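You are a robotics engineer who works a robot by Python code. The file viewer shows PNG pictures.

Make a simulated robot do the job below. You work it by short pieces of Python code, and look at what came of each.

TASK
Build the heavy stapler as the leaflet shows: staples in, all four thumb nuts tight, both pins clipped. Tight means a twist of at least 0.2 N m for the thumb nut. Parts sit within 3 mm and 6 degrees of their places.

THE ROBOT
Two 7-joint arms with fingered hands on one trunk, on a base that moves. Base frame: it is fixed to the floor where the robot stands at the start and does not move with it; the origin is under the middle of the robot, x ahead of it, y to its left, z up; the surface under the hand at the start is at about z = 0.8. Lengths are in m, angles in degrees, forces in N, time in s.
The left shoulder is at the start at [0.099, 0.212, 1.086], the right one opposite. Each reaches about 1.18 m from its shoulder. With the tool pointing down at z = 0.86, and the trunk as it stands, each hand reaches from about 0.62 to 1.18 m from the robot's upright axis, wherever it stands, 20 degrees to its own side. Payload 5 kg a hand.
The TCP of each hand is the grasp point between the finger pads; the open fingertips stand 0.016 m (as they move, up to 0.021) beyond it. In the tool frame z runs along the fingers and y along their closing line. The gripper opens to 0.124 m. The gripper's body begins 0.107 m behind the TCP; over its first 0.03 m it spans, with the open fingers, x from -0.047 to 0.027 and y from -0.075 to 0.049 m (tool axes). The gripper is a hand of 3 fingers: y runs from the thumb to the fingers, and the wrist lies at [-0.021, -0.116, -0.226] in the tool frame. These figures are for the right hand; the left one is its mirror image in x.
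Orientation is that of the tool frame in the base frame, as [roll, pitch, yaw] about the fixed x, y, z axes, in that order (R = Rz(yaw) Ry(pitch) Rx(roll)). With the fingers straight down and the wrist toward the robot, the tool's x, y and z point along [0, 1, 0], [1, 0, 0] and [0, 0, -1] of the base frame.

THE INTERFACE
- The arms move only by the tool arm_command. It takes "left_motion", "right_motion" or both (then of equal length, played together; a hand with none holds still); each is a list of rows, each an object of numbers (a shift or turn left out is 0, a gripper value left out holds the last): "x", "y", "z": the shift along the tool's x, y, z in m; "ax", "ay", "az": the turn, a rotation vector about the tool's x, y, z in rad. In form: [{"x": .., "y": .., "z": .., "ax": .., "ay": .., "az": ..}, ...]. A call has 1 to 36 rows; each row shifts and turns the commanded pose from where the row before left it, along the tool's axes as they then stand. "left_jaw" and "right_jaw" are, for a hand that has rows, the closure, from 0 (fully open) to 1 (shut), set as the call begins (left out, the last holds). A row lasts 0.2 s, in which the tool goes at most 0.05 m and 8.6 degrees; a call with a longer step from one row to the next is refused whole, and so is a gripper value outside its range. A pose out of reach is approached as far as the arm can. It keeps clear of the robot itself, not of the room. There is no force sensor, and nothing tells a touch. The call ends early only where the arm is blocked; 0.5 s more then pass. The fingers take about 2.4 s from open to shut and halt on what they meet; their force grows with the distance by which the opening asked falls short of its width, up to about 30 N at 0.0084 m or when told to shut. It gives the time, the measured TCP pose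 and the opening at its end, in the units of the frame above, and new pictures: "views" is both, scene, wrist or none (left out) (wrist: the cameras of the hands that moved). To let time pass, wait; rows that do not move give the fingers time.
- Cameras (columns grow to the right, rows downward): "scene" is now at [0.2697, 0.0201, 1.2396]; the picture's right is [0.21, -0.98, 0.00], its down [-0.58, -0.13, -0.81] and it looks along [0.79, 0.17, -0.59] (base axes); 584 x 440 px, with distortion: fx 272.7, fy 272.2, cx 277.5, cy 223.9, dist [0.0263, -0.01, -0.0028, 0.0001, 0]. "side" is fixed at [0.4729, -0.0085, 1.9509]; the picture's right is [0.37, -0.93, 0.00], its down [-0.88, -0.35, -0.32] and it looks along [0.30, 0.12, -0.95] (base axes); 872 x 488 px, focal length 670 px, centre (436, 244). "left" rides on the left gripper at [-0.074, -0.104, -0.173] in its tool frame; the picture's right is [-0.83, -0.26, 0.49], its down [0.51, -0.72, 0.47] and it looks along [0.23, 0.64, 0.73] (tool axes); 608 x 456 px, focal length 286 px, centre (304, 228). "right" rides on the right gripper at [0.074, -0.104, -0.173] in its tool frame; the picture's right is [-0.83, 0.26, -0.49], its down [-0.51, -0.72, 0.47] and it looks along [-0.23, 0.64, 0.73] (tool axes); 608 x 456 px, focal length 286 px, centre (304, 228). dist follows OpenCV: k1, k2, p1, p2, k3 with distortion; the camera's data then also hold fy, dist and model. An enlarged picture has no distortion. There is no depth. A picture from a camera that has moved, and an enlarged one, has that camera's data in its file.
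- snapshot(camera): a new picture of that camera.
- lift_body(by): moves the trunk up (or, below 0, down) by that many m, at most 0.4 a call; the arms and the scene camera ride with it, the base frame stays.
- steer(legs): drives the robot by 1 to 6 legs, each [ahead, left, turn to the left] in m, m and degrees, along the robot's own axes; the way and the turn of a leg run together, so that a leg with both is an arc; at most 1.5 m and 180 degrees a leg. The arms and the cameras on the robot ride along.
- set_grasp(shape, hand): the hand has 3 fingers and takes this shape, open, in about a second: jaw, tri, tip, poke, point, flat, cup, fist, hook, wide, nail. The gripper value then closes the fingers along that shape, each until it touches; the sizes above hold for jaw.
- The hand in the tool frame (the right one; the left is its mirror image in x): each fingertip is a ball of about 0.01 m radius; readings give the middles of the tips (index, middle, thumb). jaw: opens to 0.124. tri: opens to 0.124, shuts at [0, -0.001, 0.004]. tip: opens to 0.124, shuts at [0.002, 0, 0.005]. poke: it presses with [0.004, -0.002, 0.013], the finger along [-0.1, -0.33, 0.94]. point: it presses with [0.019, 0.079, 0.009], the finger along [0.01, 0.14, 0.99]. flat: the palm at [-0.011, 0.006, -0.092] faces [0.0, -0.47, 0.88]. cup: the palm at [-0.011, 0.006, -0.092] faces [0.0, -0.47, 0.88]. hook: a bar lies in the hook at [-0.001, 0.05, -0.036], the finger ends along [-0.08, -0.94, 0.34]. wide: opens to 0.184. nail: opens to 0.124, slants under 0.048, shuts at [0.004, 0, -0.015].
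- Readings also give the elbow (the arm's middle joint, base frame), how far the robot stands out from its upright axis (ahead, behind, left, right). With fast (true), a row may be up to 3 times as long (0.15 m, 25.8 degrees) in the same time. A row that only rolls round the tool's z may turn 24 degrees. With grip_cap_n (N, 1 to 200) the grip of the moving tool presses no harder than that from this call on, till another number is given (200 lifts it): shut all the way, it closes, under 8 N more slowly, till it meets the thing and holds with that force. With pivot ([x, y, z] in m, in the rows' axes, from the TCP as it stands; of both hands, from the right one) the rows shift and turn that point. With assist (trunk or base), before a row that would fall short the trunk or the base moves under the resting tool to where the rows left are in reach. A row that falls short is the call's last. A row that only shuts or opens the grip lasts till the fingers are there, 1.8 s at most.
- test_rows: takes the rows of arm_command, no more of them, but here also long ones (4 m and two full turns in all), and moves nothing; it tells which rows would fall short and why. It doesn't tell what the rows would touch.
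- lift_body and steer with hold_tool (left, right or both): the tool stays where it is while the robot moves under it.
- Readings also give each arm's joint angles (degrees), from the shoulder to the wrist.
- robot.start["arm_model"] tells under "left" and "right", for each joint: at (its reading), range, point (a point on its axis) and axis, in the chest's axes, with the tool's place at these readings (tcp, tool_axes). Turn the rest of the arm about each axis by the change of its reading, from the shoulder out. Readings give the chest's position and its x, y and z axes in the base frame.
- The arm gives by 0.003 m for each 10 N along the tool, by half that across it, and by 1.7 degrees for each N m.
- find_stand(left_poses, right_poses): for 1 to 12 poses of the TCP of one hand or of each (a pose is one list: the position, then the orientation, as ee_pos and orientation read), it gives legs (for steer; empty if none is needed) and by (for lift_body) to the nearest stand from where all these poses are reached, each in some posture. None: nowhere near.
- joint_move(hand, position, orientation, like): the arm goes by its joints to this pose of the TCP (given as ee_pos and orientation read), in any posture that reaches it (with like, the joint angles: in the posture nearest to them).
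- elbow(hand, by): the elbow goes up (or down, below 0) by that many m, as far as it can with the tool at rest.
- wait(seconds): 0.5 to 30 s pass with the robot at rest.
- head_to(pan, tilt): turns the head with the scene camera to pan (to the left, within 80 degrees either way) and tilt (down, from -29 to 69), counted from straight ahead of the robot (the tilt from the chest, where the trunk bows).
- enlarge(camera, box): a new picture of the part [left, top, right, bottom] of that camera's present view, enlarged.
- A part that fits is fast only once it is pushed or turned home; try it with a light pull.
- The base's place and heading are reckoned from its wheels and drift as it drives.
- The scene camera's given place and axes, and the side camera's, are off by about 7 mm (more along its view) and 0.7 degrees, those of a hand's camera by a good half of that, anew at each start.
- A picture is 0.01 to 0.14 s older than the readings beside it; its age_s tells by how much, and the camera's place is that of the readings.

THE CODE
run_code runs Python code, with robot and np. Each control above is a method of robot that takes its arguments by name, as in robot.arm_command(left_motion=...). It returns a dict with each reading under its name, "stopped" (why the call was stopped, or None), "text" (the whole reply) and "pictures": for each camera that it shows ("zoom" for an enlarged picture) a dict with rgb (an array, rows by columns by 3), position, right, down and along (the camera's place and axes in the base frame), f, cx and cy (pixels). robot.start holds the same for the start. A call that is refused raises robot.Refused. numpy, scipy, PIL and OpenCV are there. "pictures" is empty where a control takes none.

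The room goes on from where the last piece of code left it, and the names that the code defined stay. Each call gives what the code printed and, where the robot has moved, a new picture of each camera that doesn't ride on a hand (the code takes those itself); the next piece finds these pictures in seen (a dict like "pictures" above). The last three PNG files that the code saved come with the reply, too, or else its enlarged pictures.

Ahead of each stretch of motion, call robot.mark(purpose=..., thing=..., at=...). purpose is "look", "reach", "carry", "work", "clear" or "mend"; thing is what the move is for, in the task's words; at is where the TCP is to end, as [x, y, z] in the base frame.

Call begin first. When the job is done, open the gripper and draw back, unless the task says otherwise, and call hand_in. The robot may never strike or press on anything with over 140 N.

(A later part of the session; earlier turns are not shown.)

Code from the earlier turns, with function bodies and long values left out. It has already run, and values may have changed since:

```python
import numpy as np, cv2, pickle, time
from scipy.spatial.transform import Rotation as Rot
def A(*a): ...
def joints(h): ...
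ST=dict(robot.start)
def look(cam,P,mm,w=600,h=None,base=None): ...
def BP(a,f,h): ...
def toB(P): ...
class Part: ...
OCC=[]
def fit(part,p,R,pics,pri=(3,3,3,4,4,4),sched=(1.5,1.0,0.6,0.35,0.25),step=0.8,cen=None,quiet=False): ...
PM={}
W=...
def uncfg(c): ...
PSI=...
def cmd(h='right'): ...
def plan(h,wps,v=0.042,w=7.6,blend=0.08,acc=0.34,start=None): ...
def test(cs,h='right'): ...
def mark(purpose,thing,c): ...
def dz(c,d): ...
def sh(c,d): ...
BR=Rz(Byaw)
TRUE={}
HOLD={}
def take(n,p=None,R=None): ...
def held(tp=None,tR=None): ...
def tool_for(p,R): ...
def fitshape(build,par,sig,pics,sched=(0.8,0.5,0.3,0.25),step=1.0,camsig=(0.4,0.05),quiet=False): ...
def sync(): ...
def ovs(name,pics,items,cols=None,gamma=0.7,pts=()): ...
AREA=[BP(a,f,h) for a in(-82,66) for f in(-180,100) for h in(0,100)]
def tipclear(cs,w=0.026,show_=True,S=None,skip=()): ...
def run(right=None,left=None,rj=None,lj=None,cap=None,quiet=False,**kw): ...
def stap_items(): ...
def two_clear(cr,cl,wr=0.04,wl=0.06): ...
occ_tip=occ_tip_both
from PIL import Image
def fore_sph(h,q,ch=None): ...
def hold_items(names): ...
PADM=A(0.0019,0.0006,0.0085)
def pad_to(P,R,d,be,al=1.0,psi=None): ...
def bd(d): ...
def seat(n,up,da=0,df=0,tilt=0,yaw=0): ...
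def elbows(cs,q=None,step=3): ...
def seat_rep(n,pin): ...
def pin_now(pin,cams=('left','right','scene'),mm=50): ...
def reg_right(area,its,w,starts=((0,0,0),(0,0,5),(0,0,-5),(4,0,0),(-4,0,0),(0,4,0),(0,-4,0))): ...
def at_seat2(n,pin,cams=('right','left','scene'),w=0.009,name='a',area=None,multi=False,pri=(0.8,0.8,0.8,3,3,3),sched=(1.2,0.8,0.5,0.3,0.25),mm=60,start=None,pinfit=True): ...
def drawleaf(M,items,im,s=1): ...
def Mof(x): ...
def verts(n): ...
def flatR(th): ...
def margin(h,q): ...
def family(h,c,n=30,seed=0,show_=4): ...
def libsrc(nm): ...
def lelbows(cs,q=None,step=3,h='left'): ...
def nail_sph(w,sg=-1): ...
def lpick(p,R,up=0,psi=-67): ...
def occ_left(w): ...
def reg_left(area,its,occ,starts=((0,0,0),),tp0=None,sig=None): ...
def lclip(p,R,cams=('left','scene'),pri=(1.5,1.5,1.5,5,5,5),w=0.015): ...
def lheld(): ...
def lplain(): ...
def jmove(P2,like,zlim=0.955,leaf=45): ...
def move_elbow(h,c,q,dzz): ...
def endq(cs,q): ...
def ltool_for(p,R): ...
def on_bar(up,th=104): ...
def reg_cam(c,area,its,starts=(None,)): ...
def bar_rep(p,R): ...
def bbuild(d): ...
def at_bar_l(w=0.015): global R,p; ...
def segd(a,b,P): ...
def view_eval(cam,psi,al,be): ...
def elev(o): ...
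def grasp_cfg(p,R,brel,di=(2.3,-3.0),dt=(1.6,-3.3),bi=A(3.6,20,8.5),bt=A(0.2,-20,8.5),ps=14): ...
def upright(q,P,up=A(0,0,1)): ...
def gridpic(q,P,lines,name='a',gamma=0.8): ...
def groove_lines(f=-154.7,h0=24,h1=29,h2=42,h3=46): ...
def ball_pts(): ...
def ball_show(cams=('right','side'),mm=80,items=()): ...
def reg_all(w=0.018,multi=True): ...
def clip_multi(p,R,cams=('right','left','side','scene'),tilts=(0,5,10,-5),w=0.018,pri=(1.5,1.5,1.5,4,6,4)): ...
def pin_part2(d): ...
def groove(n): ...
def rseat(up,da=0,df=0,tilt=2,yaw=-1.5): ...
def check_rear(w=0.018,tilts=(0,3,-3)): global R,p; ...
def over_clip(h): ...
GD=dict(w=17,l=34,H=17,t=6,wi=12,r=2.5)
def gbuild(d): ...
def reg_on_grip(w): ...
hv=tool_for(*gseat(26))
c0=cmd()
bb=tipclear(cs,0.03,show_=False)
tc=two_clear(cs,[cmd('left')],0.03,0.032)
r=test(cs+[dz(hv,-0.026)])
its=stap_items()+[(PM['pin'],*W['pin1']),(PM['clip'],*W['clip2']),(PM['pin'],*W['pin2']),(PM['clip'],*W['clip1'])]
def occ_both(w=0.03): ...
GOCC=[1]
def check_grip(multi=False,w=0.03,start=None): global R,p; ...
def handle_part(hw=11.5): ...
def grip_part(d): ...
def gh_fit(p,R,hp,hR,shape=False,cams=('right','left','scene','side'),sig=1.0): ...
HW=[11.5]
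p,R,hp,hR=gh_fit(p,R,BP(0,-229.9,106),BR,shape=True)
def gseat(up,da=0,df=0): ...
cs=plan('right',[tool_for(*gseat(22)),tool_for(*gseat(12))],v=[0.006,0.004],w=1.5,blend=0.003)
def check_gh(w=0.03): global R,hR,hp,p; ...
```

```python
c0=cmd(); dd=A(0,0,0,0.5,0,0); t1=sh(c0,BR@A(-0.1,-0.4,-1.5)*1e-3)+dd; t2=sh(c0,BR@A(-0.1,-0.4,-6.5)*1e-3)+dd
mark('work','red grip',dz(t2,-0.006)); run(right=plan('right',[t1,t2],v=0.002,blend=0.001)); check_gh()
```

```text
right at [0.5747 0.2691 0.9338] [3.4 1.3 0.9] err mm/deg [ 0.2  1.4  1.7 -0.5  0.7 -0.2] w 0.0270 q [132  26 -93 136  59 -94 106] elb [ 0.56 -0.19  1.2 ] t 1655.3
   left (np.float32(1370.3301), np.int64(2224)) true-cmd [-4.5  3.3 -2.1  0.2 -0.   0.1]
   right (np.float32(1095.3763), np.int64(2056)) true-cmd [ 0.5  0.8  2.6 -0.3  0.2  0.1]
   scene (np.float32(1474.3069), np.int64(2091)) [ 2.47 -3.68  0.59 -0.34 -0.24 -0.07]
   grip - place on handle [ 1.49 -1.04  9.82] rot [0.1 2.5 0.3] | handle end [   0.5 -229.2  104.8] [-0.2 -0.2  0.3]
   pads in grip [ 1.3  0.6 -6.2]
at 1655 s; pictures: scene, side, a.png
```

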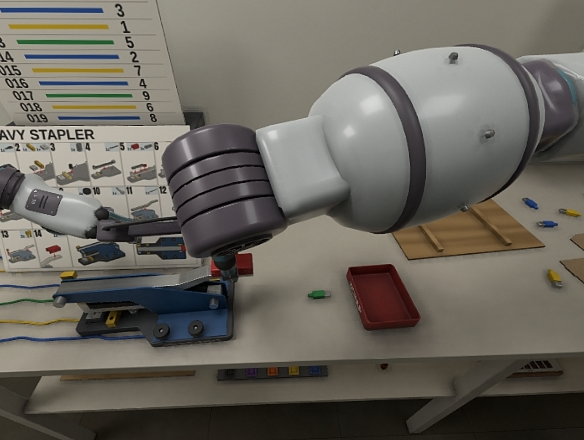

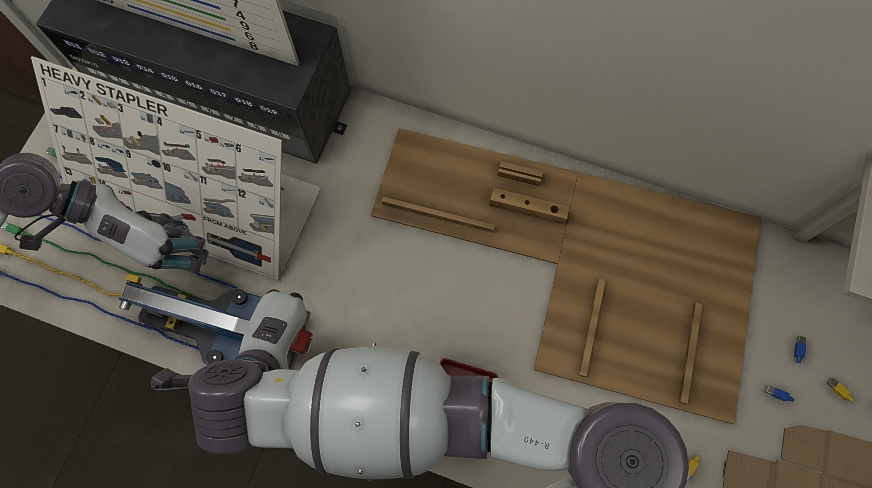

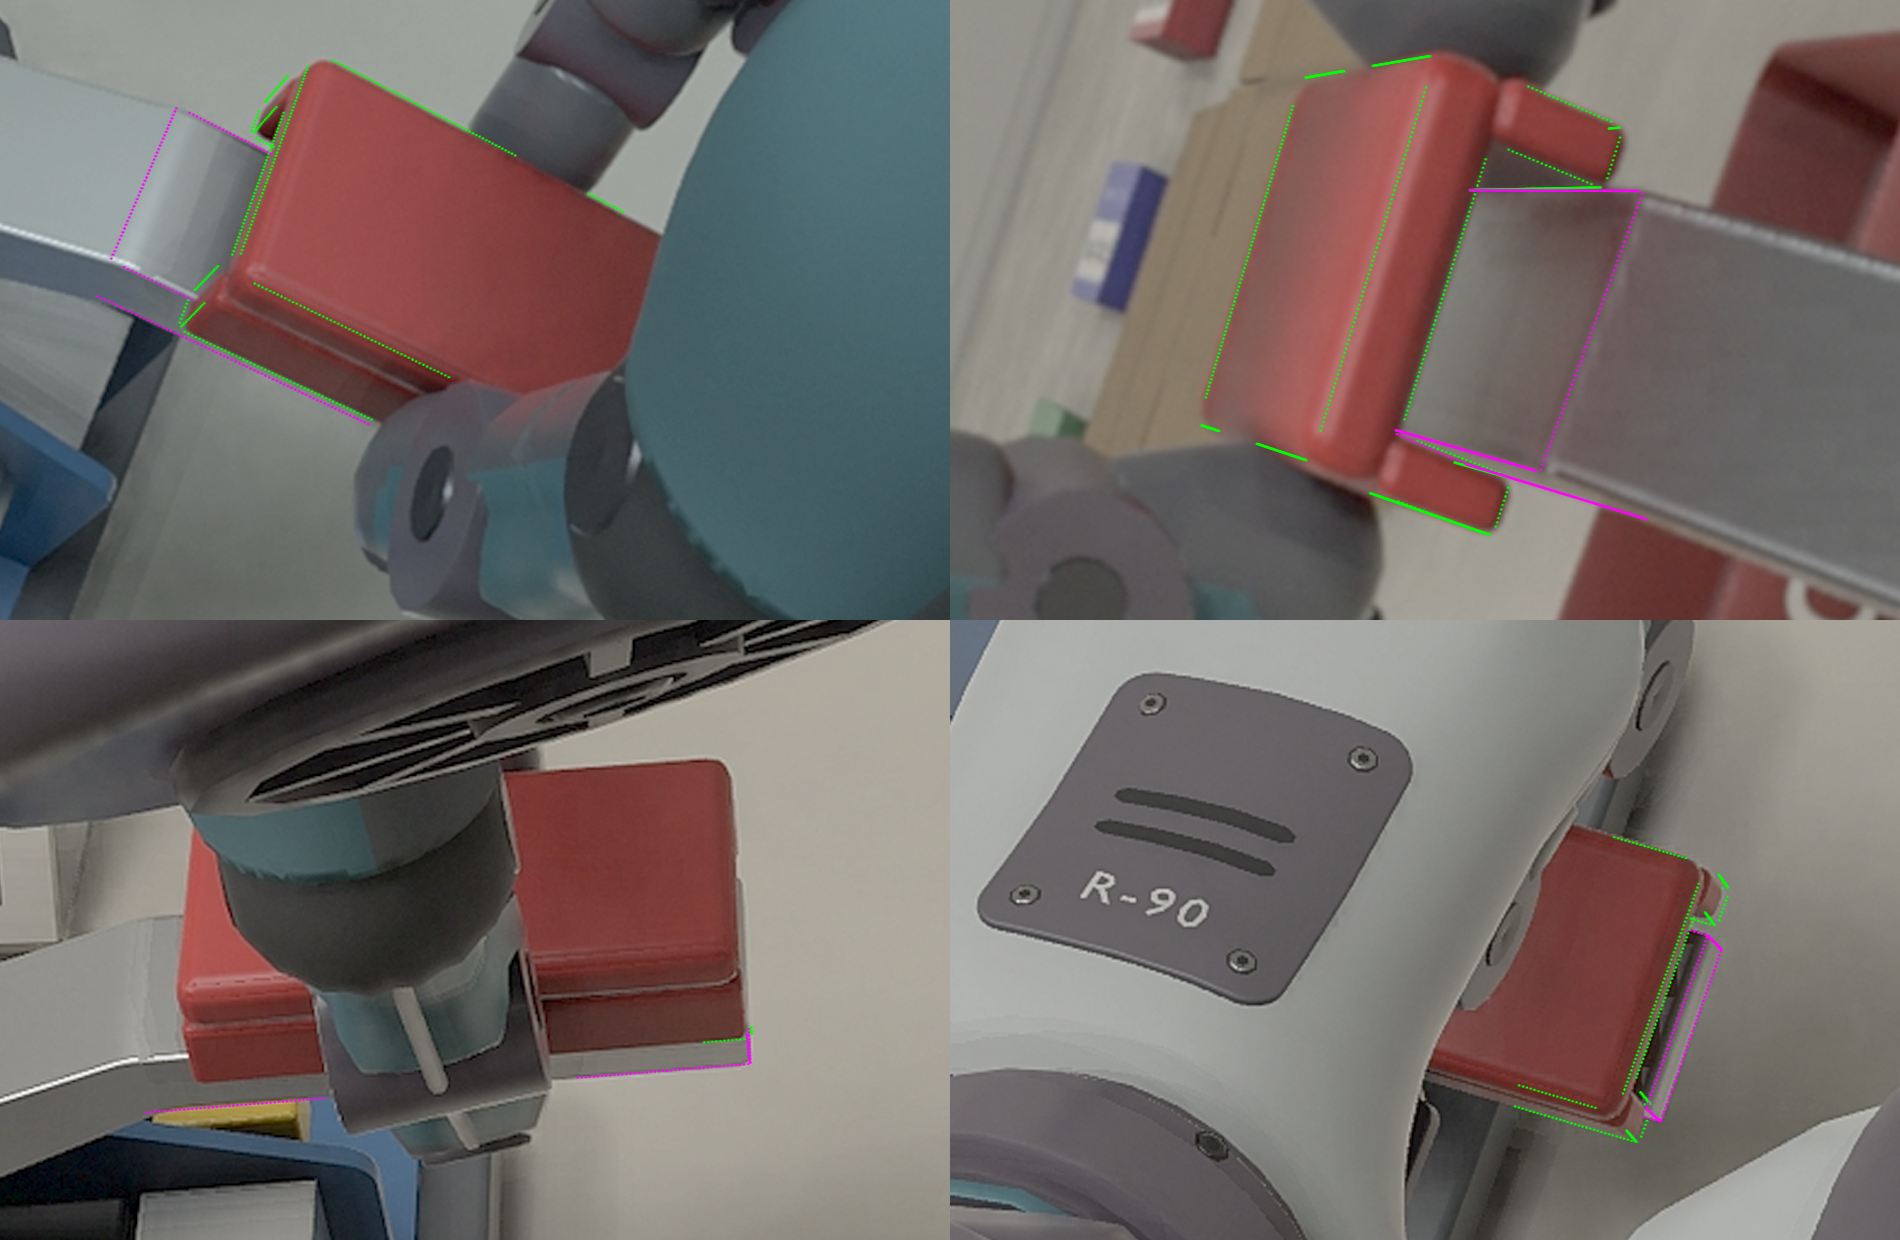

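```python
c0=cmd(); t1=sh(c0,BR@A(-0.4,0.2,1.2)*1e-3); t2=sh(c0,BR@A(-1.2,0.4,1.0)*1e-3); t3=sh(c0,BR@A(-1.2,0.4,-0.8)*1e-3)
run(right=[t1,t2,t2,t3]); check_gh()
```

```text
right at [0.5745 0.2678 0.9339] [3.4 1.2 1.1] err mm/deg [ 1.2 -0.2  2.6 -0.5  0.6 -0. ] w 0.0270 q [132  26 -93 136  58 -94 106] elb [ 0.56 -0.19  1.19] t 1656.4
   left (np.float32(1396.1), np.int64(2226)) true-cmd [-4.4  3.5 -2.   0.3 -0.1  0.1]
   right (np.float32(1004.52783), np.int64(2057)) true-cmd [ 0.5  1.2  3.1 -0.4  0.2 -0.1]
   scene (np.float32(1440.2637), np.int64(2080)) [ 2.31 -3.81  0.52 -0.35 -0.22 -0.07]
   grip - place on handle [ 1.65 -0.6   8.99] rot [0.7 3.6 0.3] | handle end [  -0.4 -229.1  105.5] [-0.9 -0.5  0.4]
   pads in grip [ 1.1  0.7 -5.9]
at 1656 s; pictures: scene, side, a.png
```

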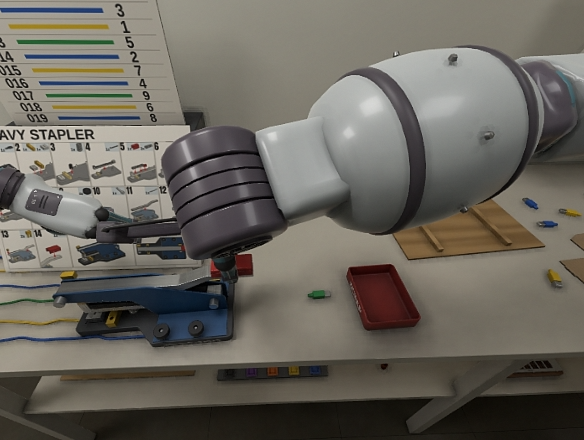

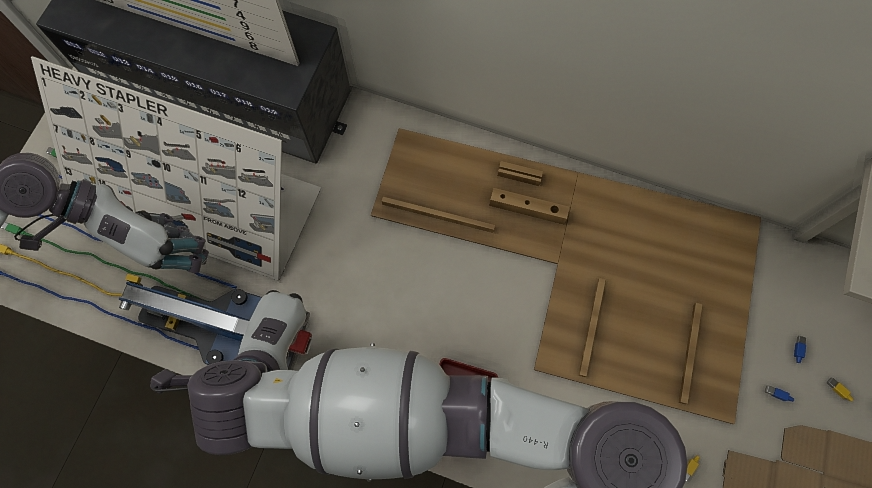

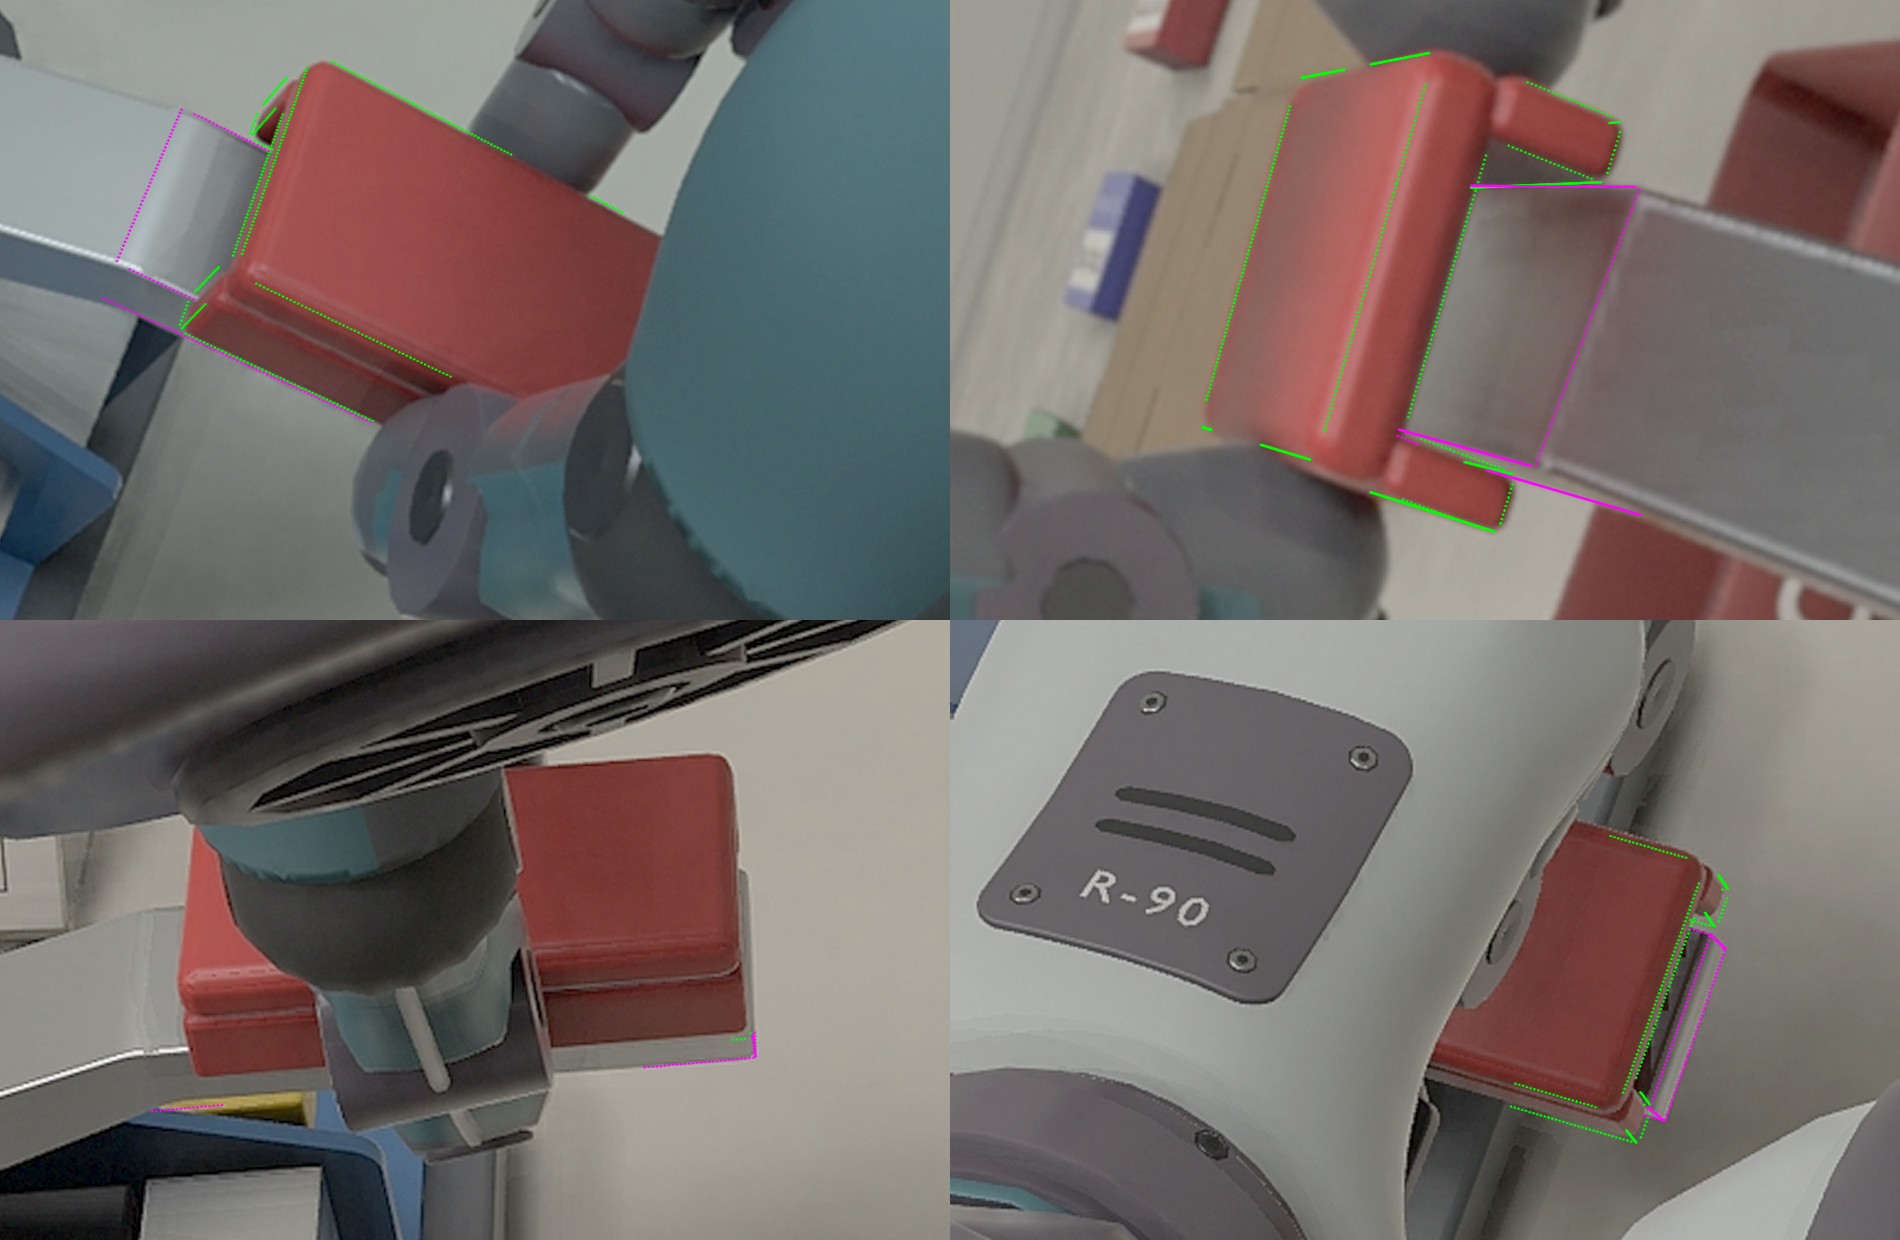

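```python
c0=cmd(); t1=sh(c0,BR@A(0,0,2.0)*1e-3); t2=sh(c0,BR@A(-0.3,0,3.1)*1e-3); mark('mend','red grip',dz(c0,-0.005))
run(right=[t1,t2,t2]); check_gh()
q=look('left',p+R@A(0,0.034,-0.012),56,900,900); Image.fromarray(gridpic(q,p,[])).save('b.png')
```

```text
right at [0.5737 0.268  0.935 ] [3.4 1.2 1. ] err mm/deg [ 0.7  0.1  0.6 -0.5  0.6 -0.1] w 0.0266 q [132  26 -93 136  59 -95 106] elb [ 0.56 -0.19  1.2 ] t 1657.2
   left (np.float32(1246.9613), np.int64(2226)) true-cmd [-4.3  3.3 -2.2  0.2 -0.1  0.1]
   right (np.float32(1103.2274), np.int64(2064)) true-cmd [ 1.1  0.9  1.7 -0.3  0.2 -0.1]
   scene (np.float32(1521.2717), np.int64(2103)) [ 2.34 -3.9   0.42 -0.34 -0.22 -0.08]
   grip - place on handle [ 1.76 -0.8   9.5 ] rot [0.9 4.5 0.9] | handle end [  -0.5 -228.9  106.1] [-0.8 -0.4 -0.2]
   pads in grip [ 1.1  0.3 -5.5]
at 1657 s; pictures: scene, side, a.png, b.png
```

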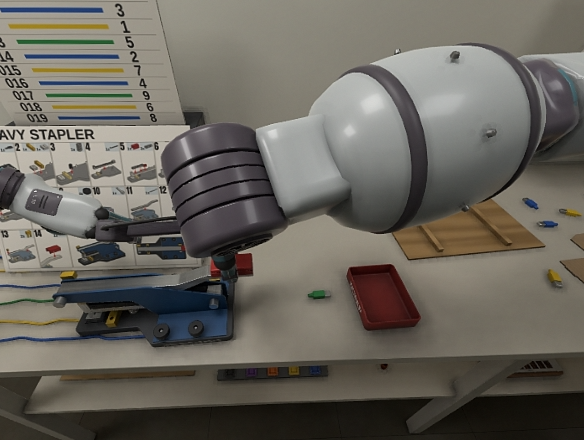

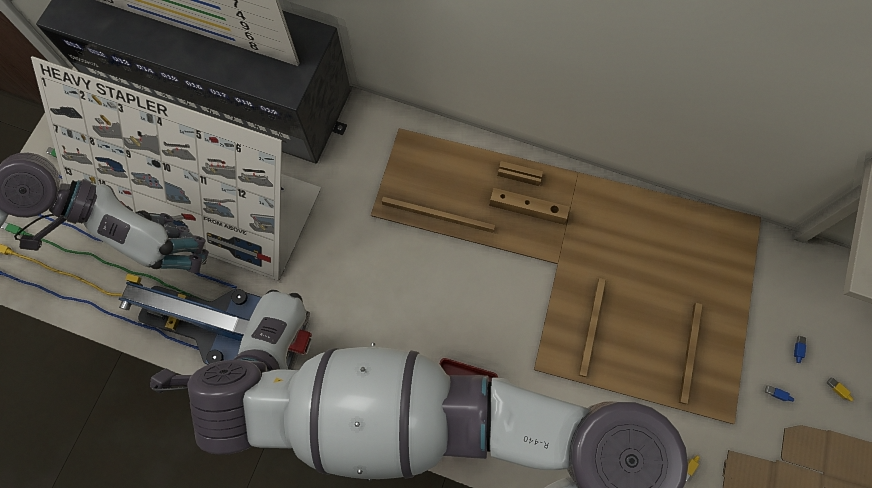

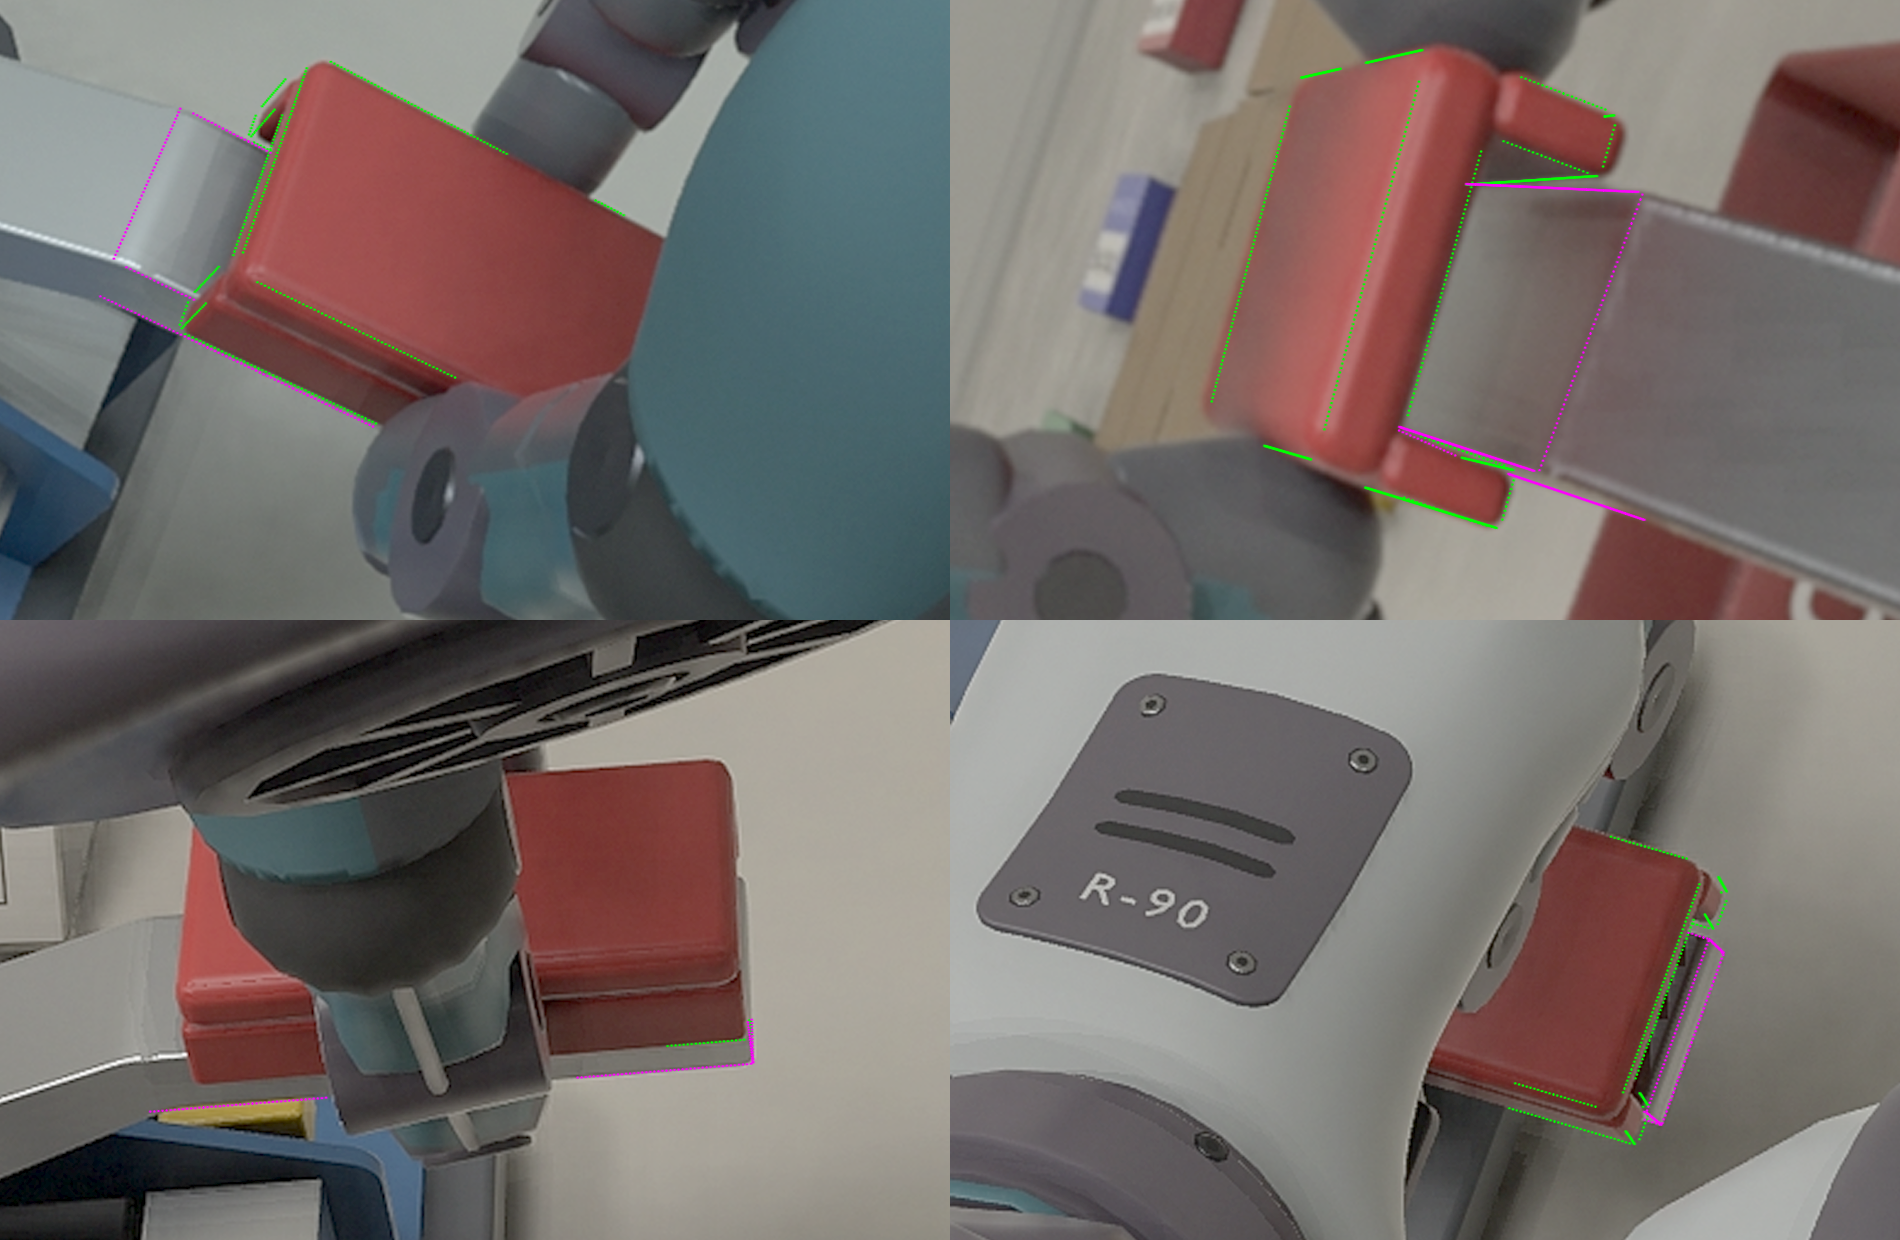

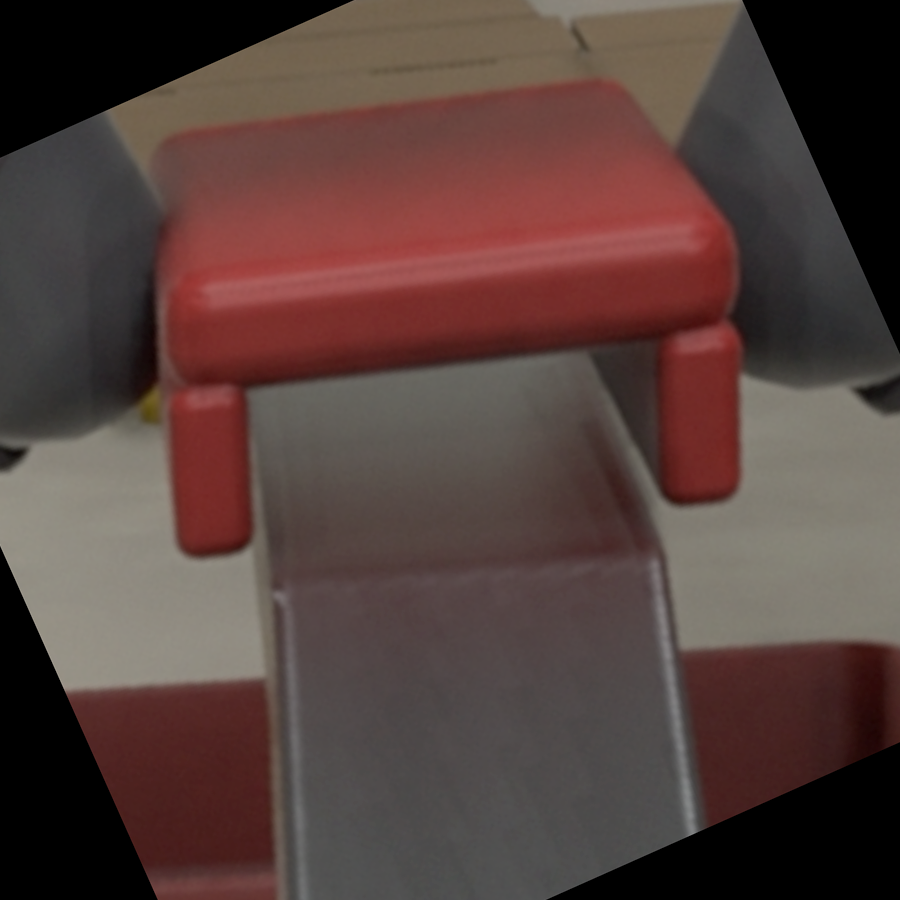

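```python
c0=cmd(); t1=sh(c0,BR@A(0,0,1.0)*1e-3); t2=sh(c0,BR@A(-0.35,0.3,1.1)*1e-3)+A(0,0,0,-0.9,0,0)
run(right=[t1,t2,t2])
def views():
    q=look('left',p+R@A(0,0.034,-0.012),56,950,800); q2=look('side',p+R@A(0,-0.034,-0.012),50,950,800)
    Image.fromarray(np.hstack([gridpic(q,p,[]),(255*(q2.rgb/255.)**0.6).astype(np.uint8)])).save('b.png')
check_gh(); views()
```

```text
right at [0.5738 0.2679 0.9353] [2.5 1.4 1. ] err mm/deg [ 1.2 -0.3 -0.2 -0.5  0.8 -0.1] w 0.0266 q [132  26 -93 136  59 -95 107] elb [ 0.56 -0.19  1.2 ] t 1658.1
   left (np.float32(1251.4626), np.int64(2228)) true-cmd [-4.3  3.4 -2.2  0.2 -0.1  0.1]
   right (np.float32(1049.0735), np.int64(2073)) true-cmd [ 1.5  0.5  1.  -0.2  0.2 -0.1]
   scene (np.float32(1521.5363), np.int64(2101)) [ 2.36 -3.82  0.38 -0.33 -0.22 -0.08]
   grip - place on handle [ 1.55 -1.01  9.95] rot [ 1.5  4.3 -0.3] | handle end [  -0.2 -228.9  106.4] [-1.  -0.2  0. ]
   pads in grip [ 1.1  0.3 -5.6]
at 1658 s; pictures: scene, side, a.png, b.png
```

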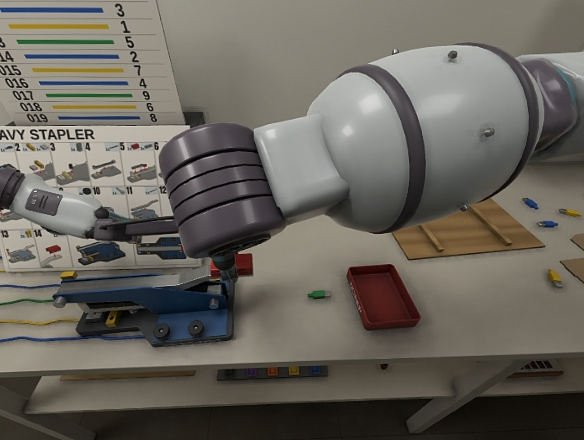

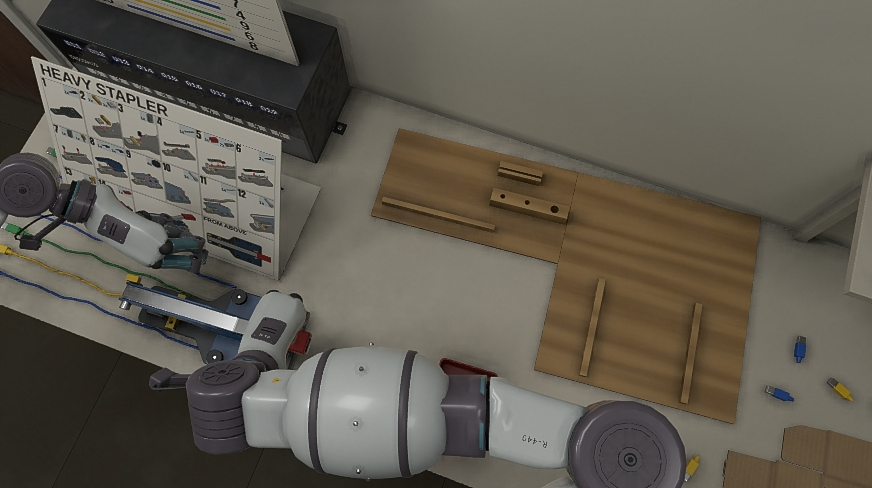

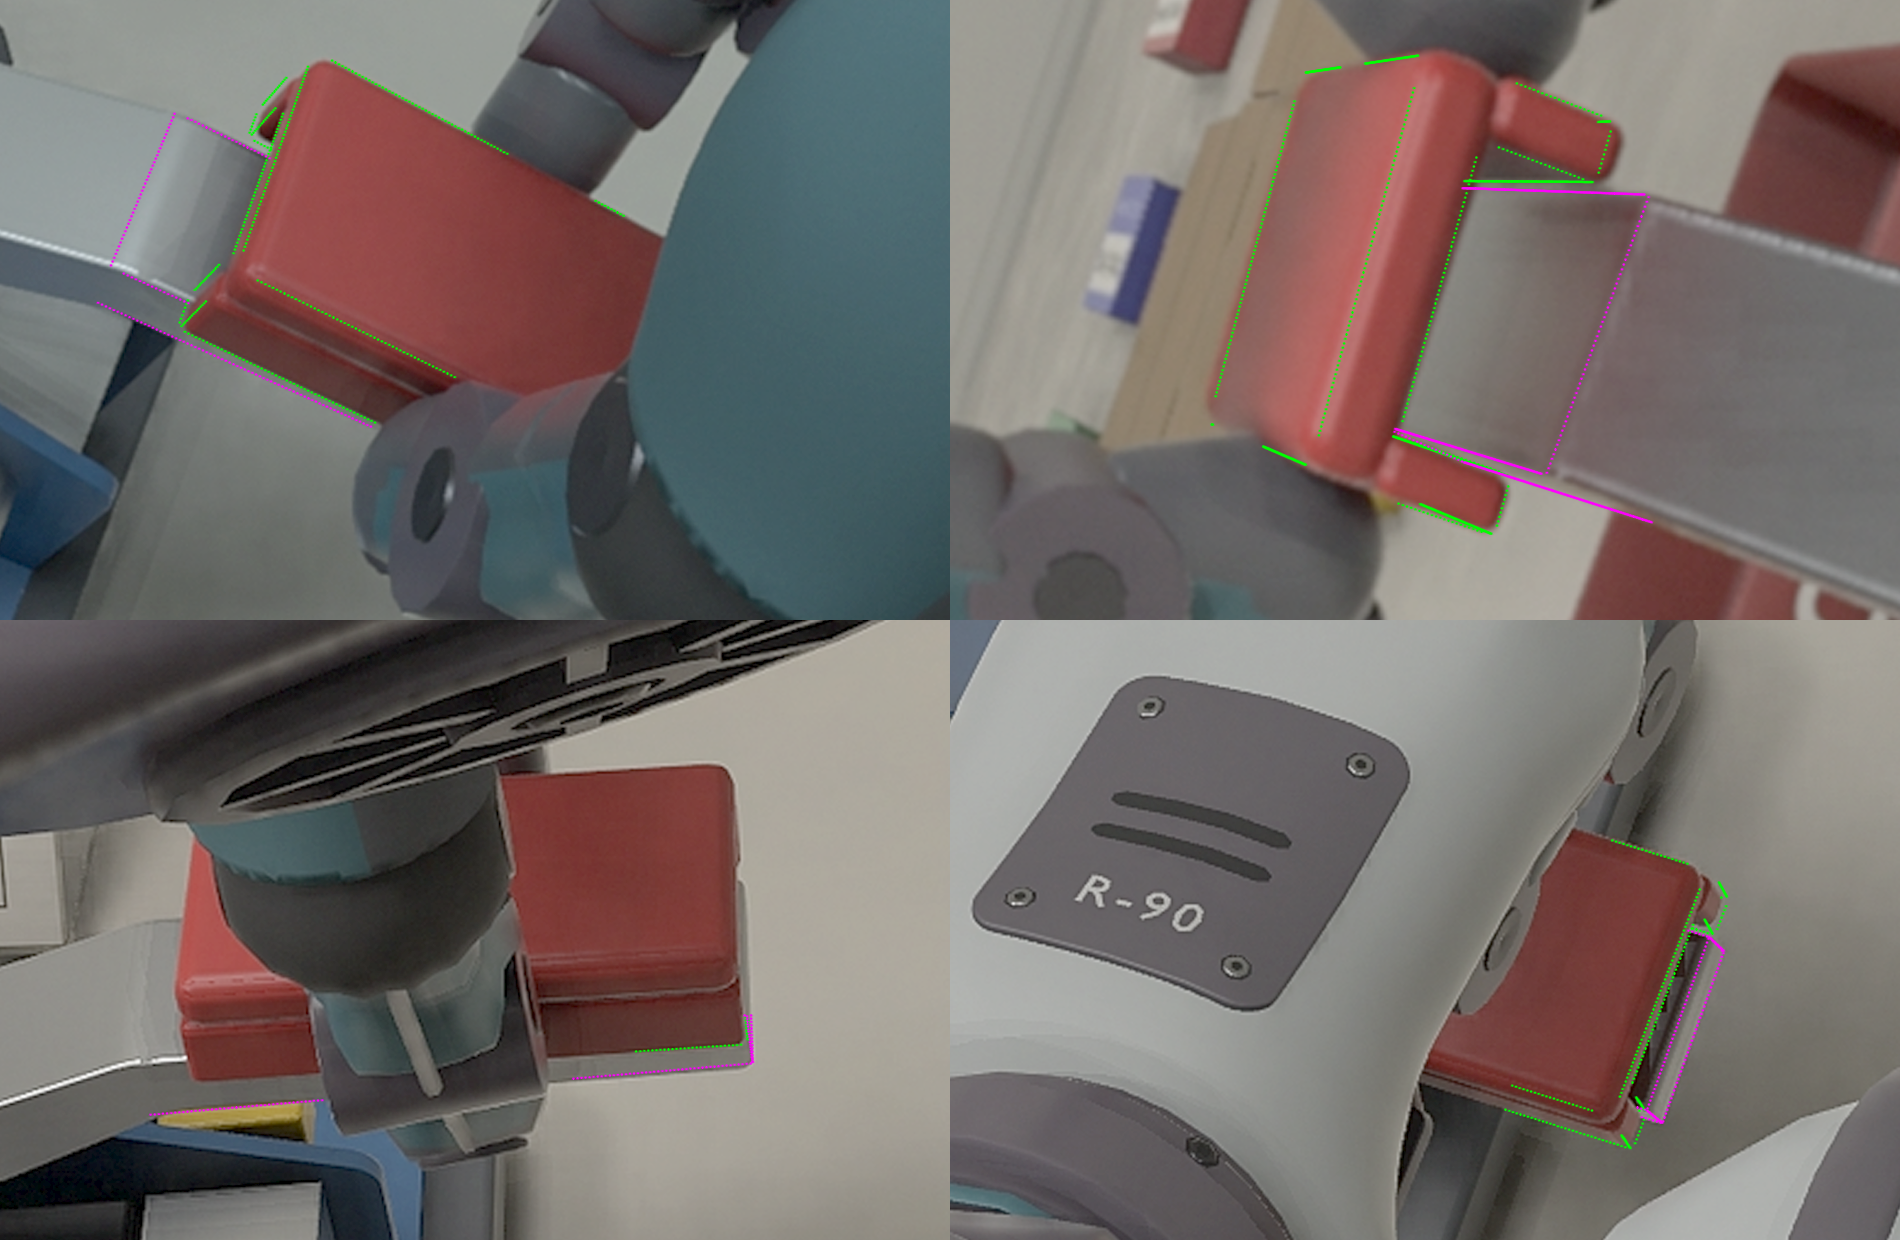

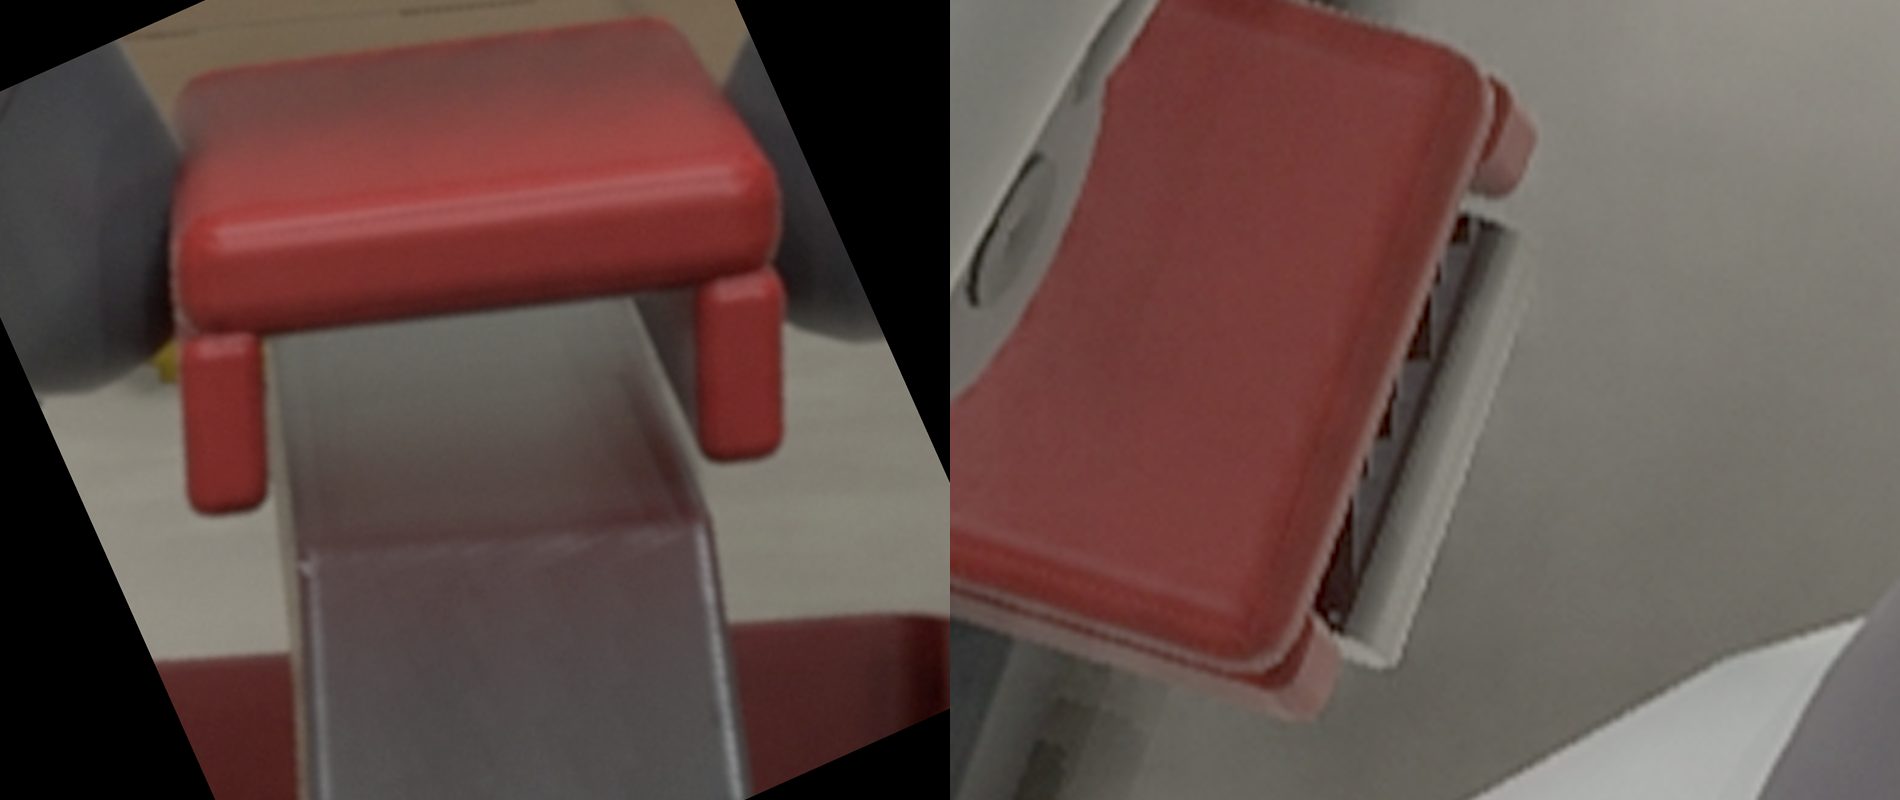

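```python
c0=cmd(); t1=sh(c0,BR@A(-0.3,0.2,-0.8)*1e-3); t2=sh(c0,BR@A(-0.3,0.3,-2.2)*1e-3); t3=sh(c0,BR@A(-0.3,0.3,-3.6)*1e-3)
mark('work','red grip',dz(c0,-0.01)); run(right=[t1,t2,t3]); check_gh(); views()
```

```text
right at [0.5733 0.2686 0.9313] [2.5 1.3 1. ] err mm/deg [ 1.   0.1 -0.6 -0.5  0.7 -0.1] w 0.0266 q [132  26 -93 136  58 -95 107] elb [ 0.56 -0.19  1.19] t 1659.0
   left (np.float32(1353.6528), np.int64(2220)) true-cmd [-4.3  3.4 -2.2  0.3 -0.1  0.1]
   right (np.float32(971.20624), np.int64(2057)) true-cmd [ 0.5  1.1  1.1 -0.2  0.2 -0.1]
   scene (np.float32(1494.0289), np.int64(2045)) [ 2.36 -3.73  0.32 -0.33 -0.23 -0.08]
   grip - place on handle [ 0.63 -0.22  6.09] rot [1.7 3.7 0.1] | handle end [  -0.6 -228.5  106.7] [-1.3  0.3 -0.1]
   pads in grip [ 1.   0.1 -5.4]
at 1659 s; pictures: scene, side, a.png, b.png
```

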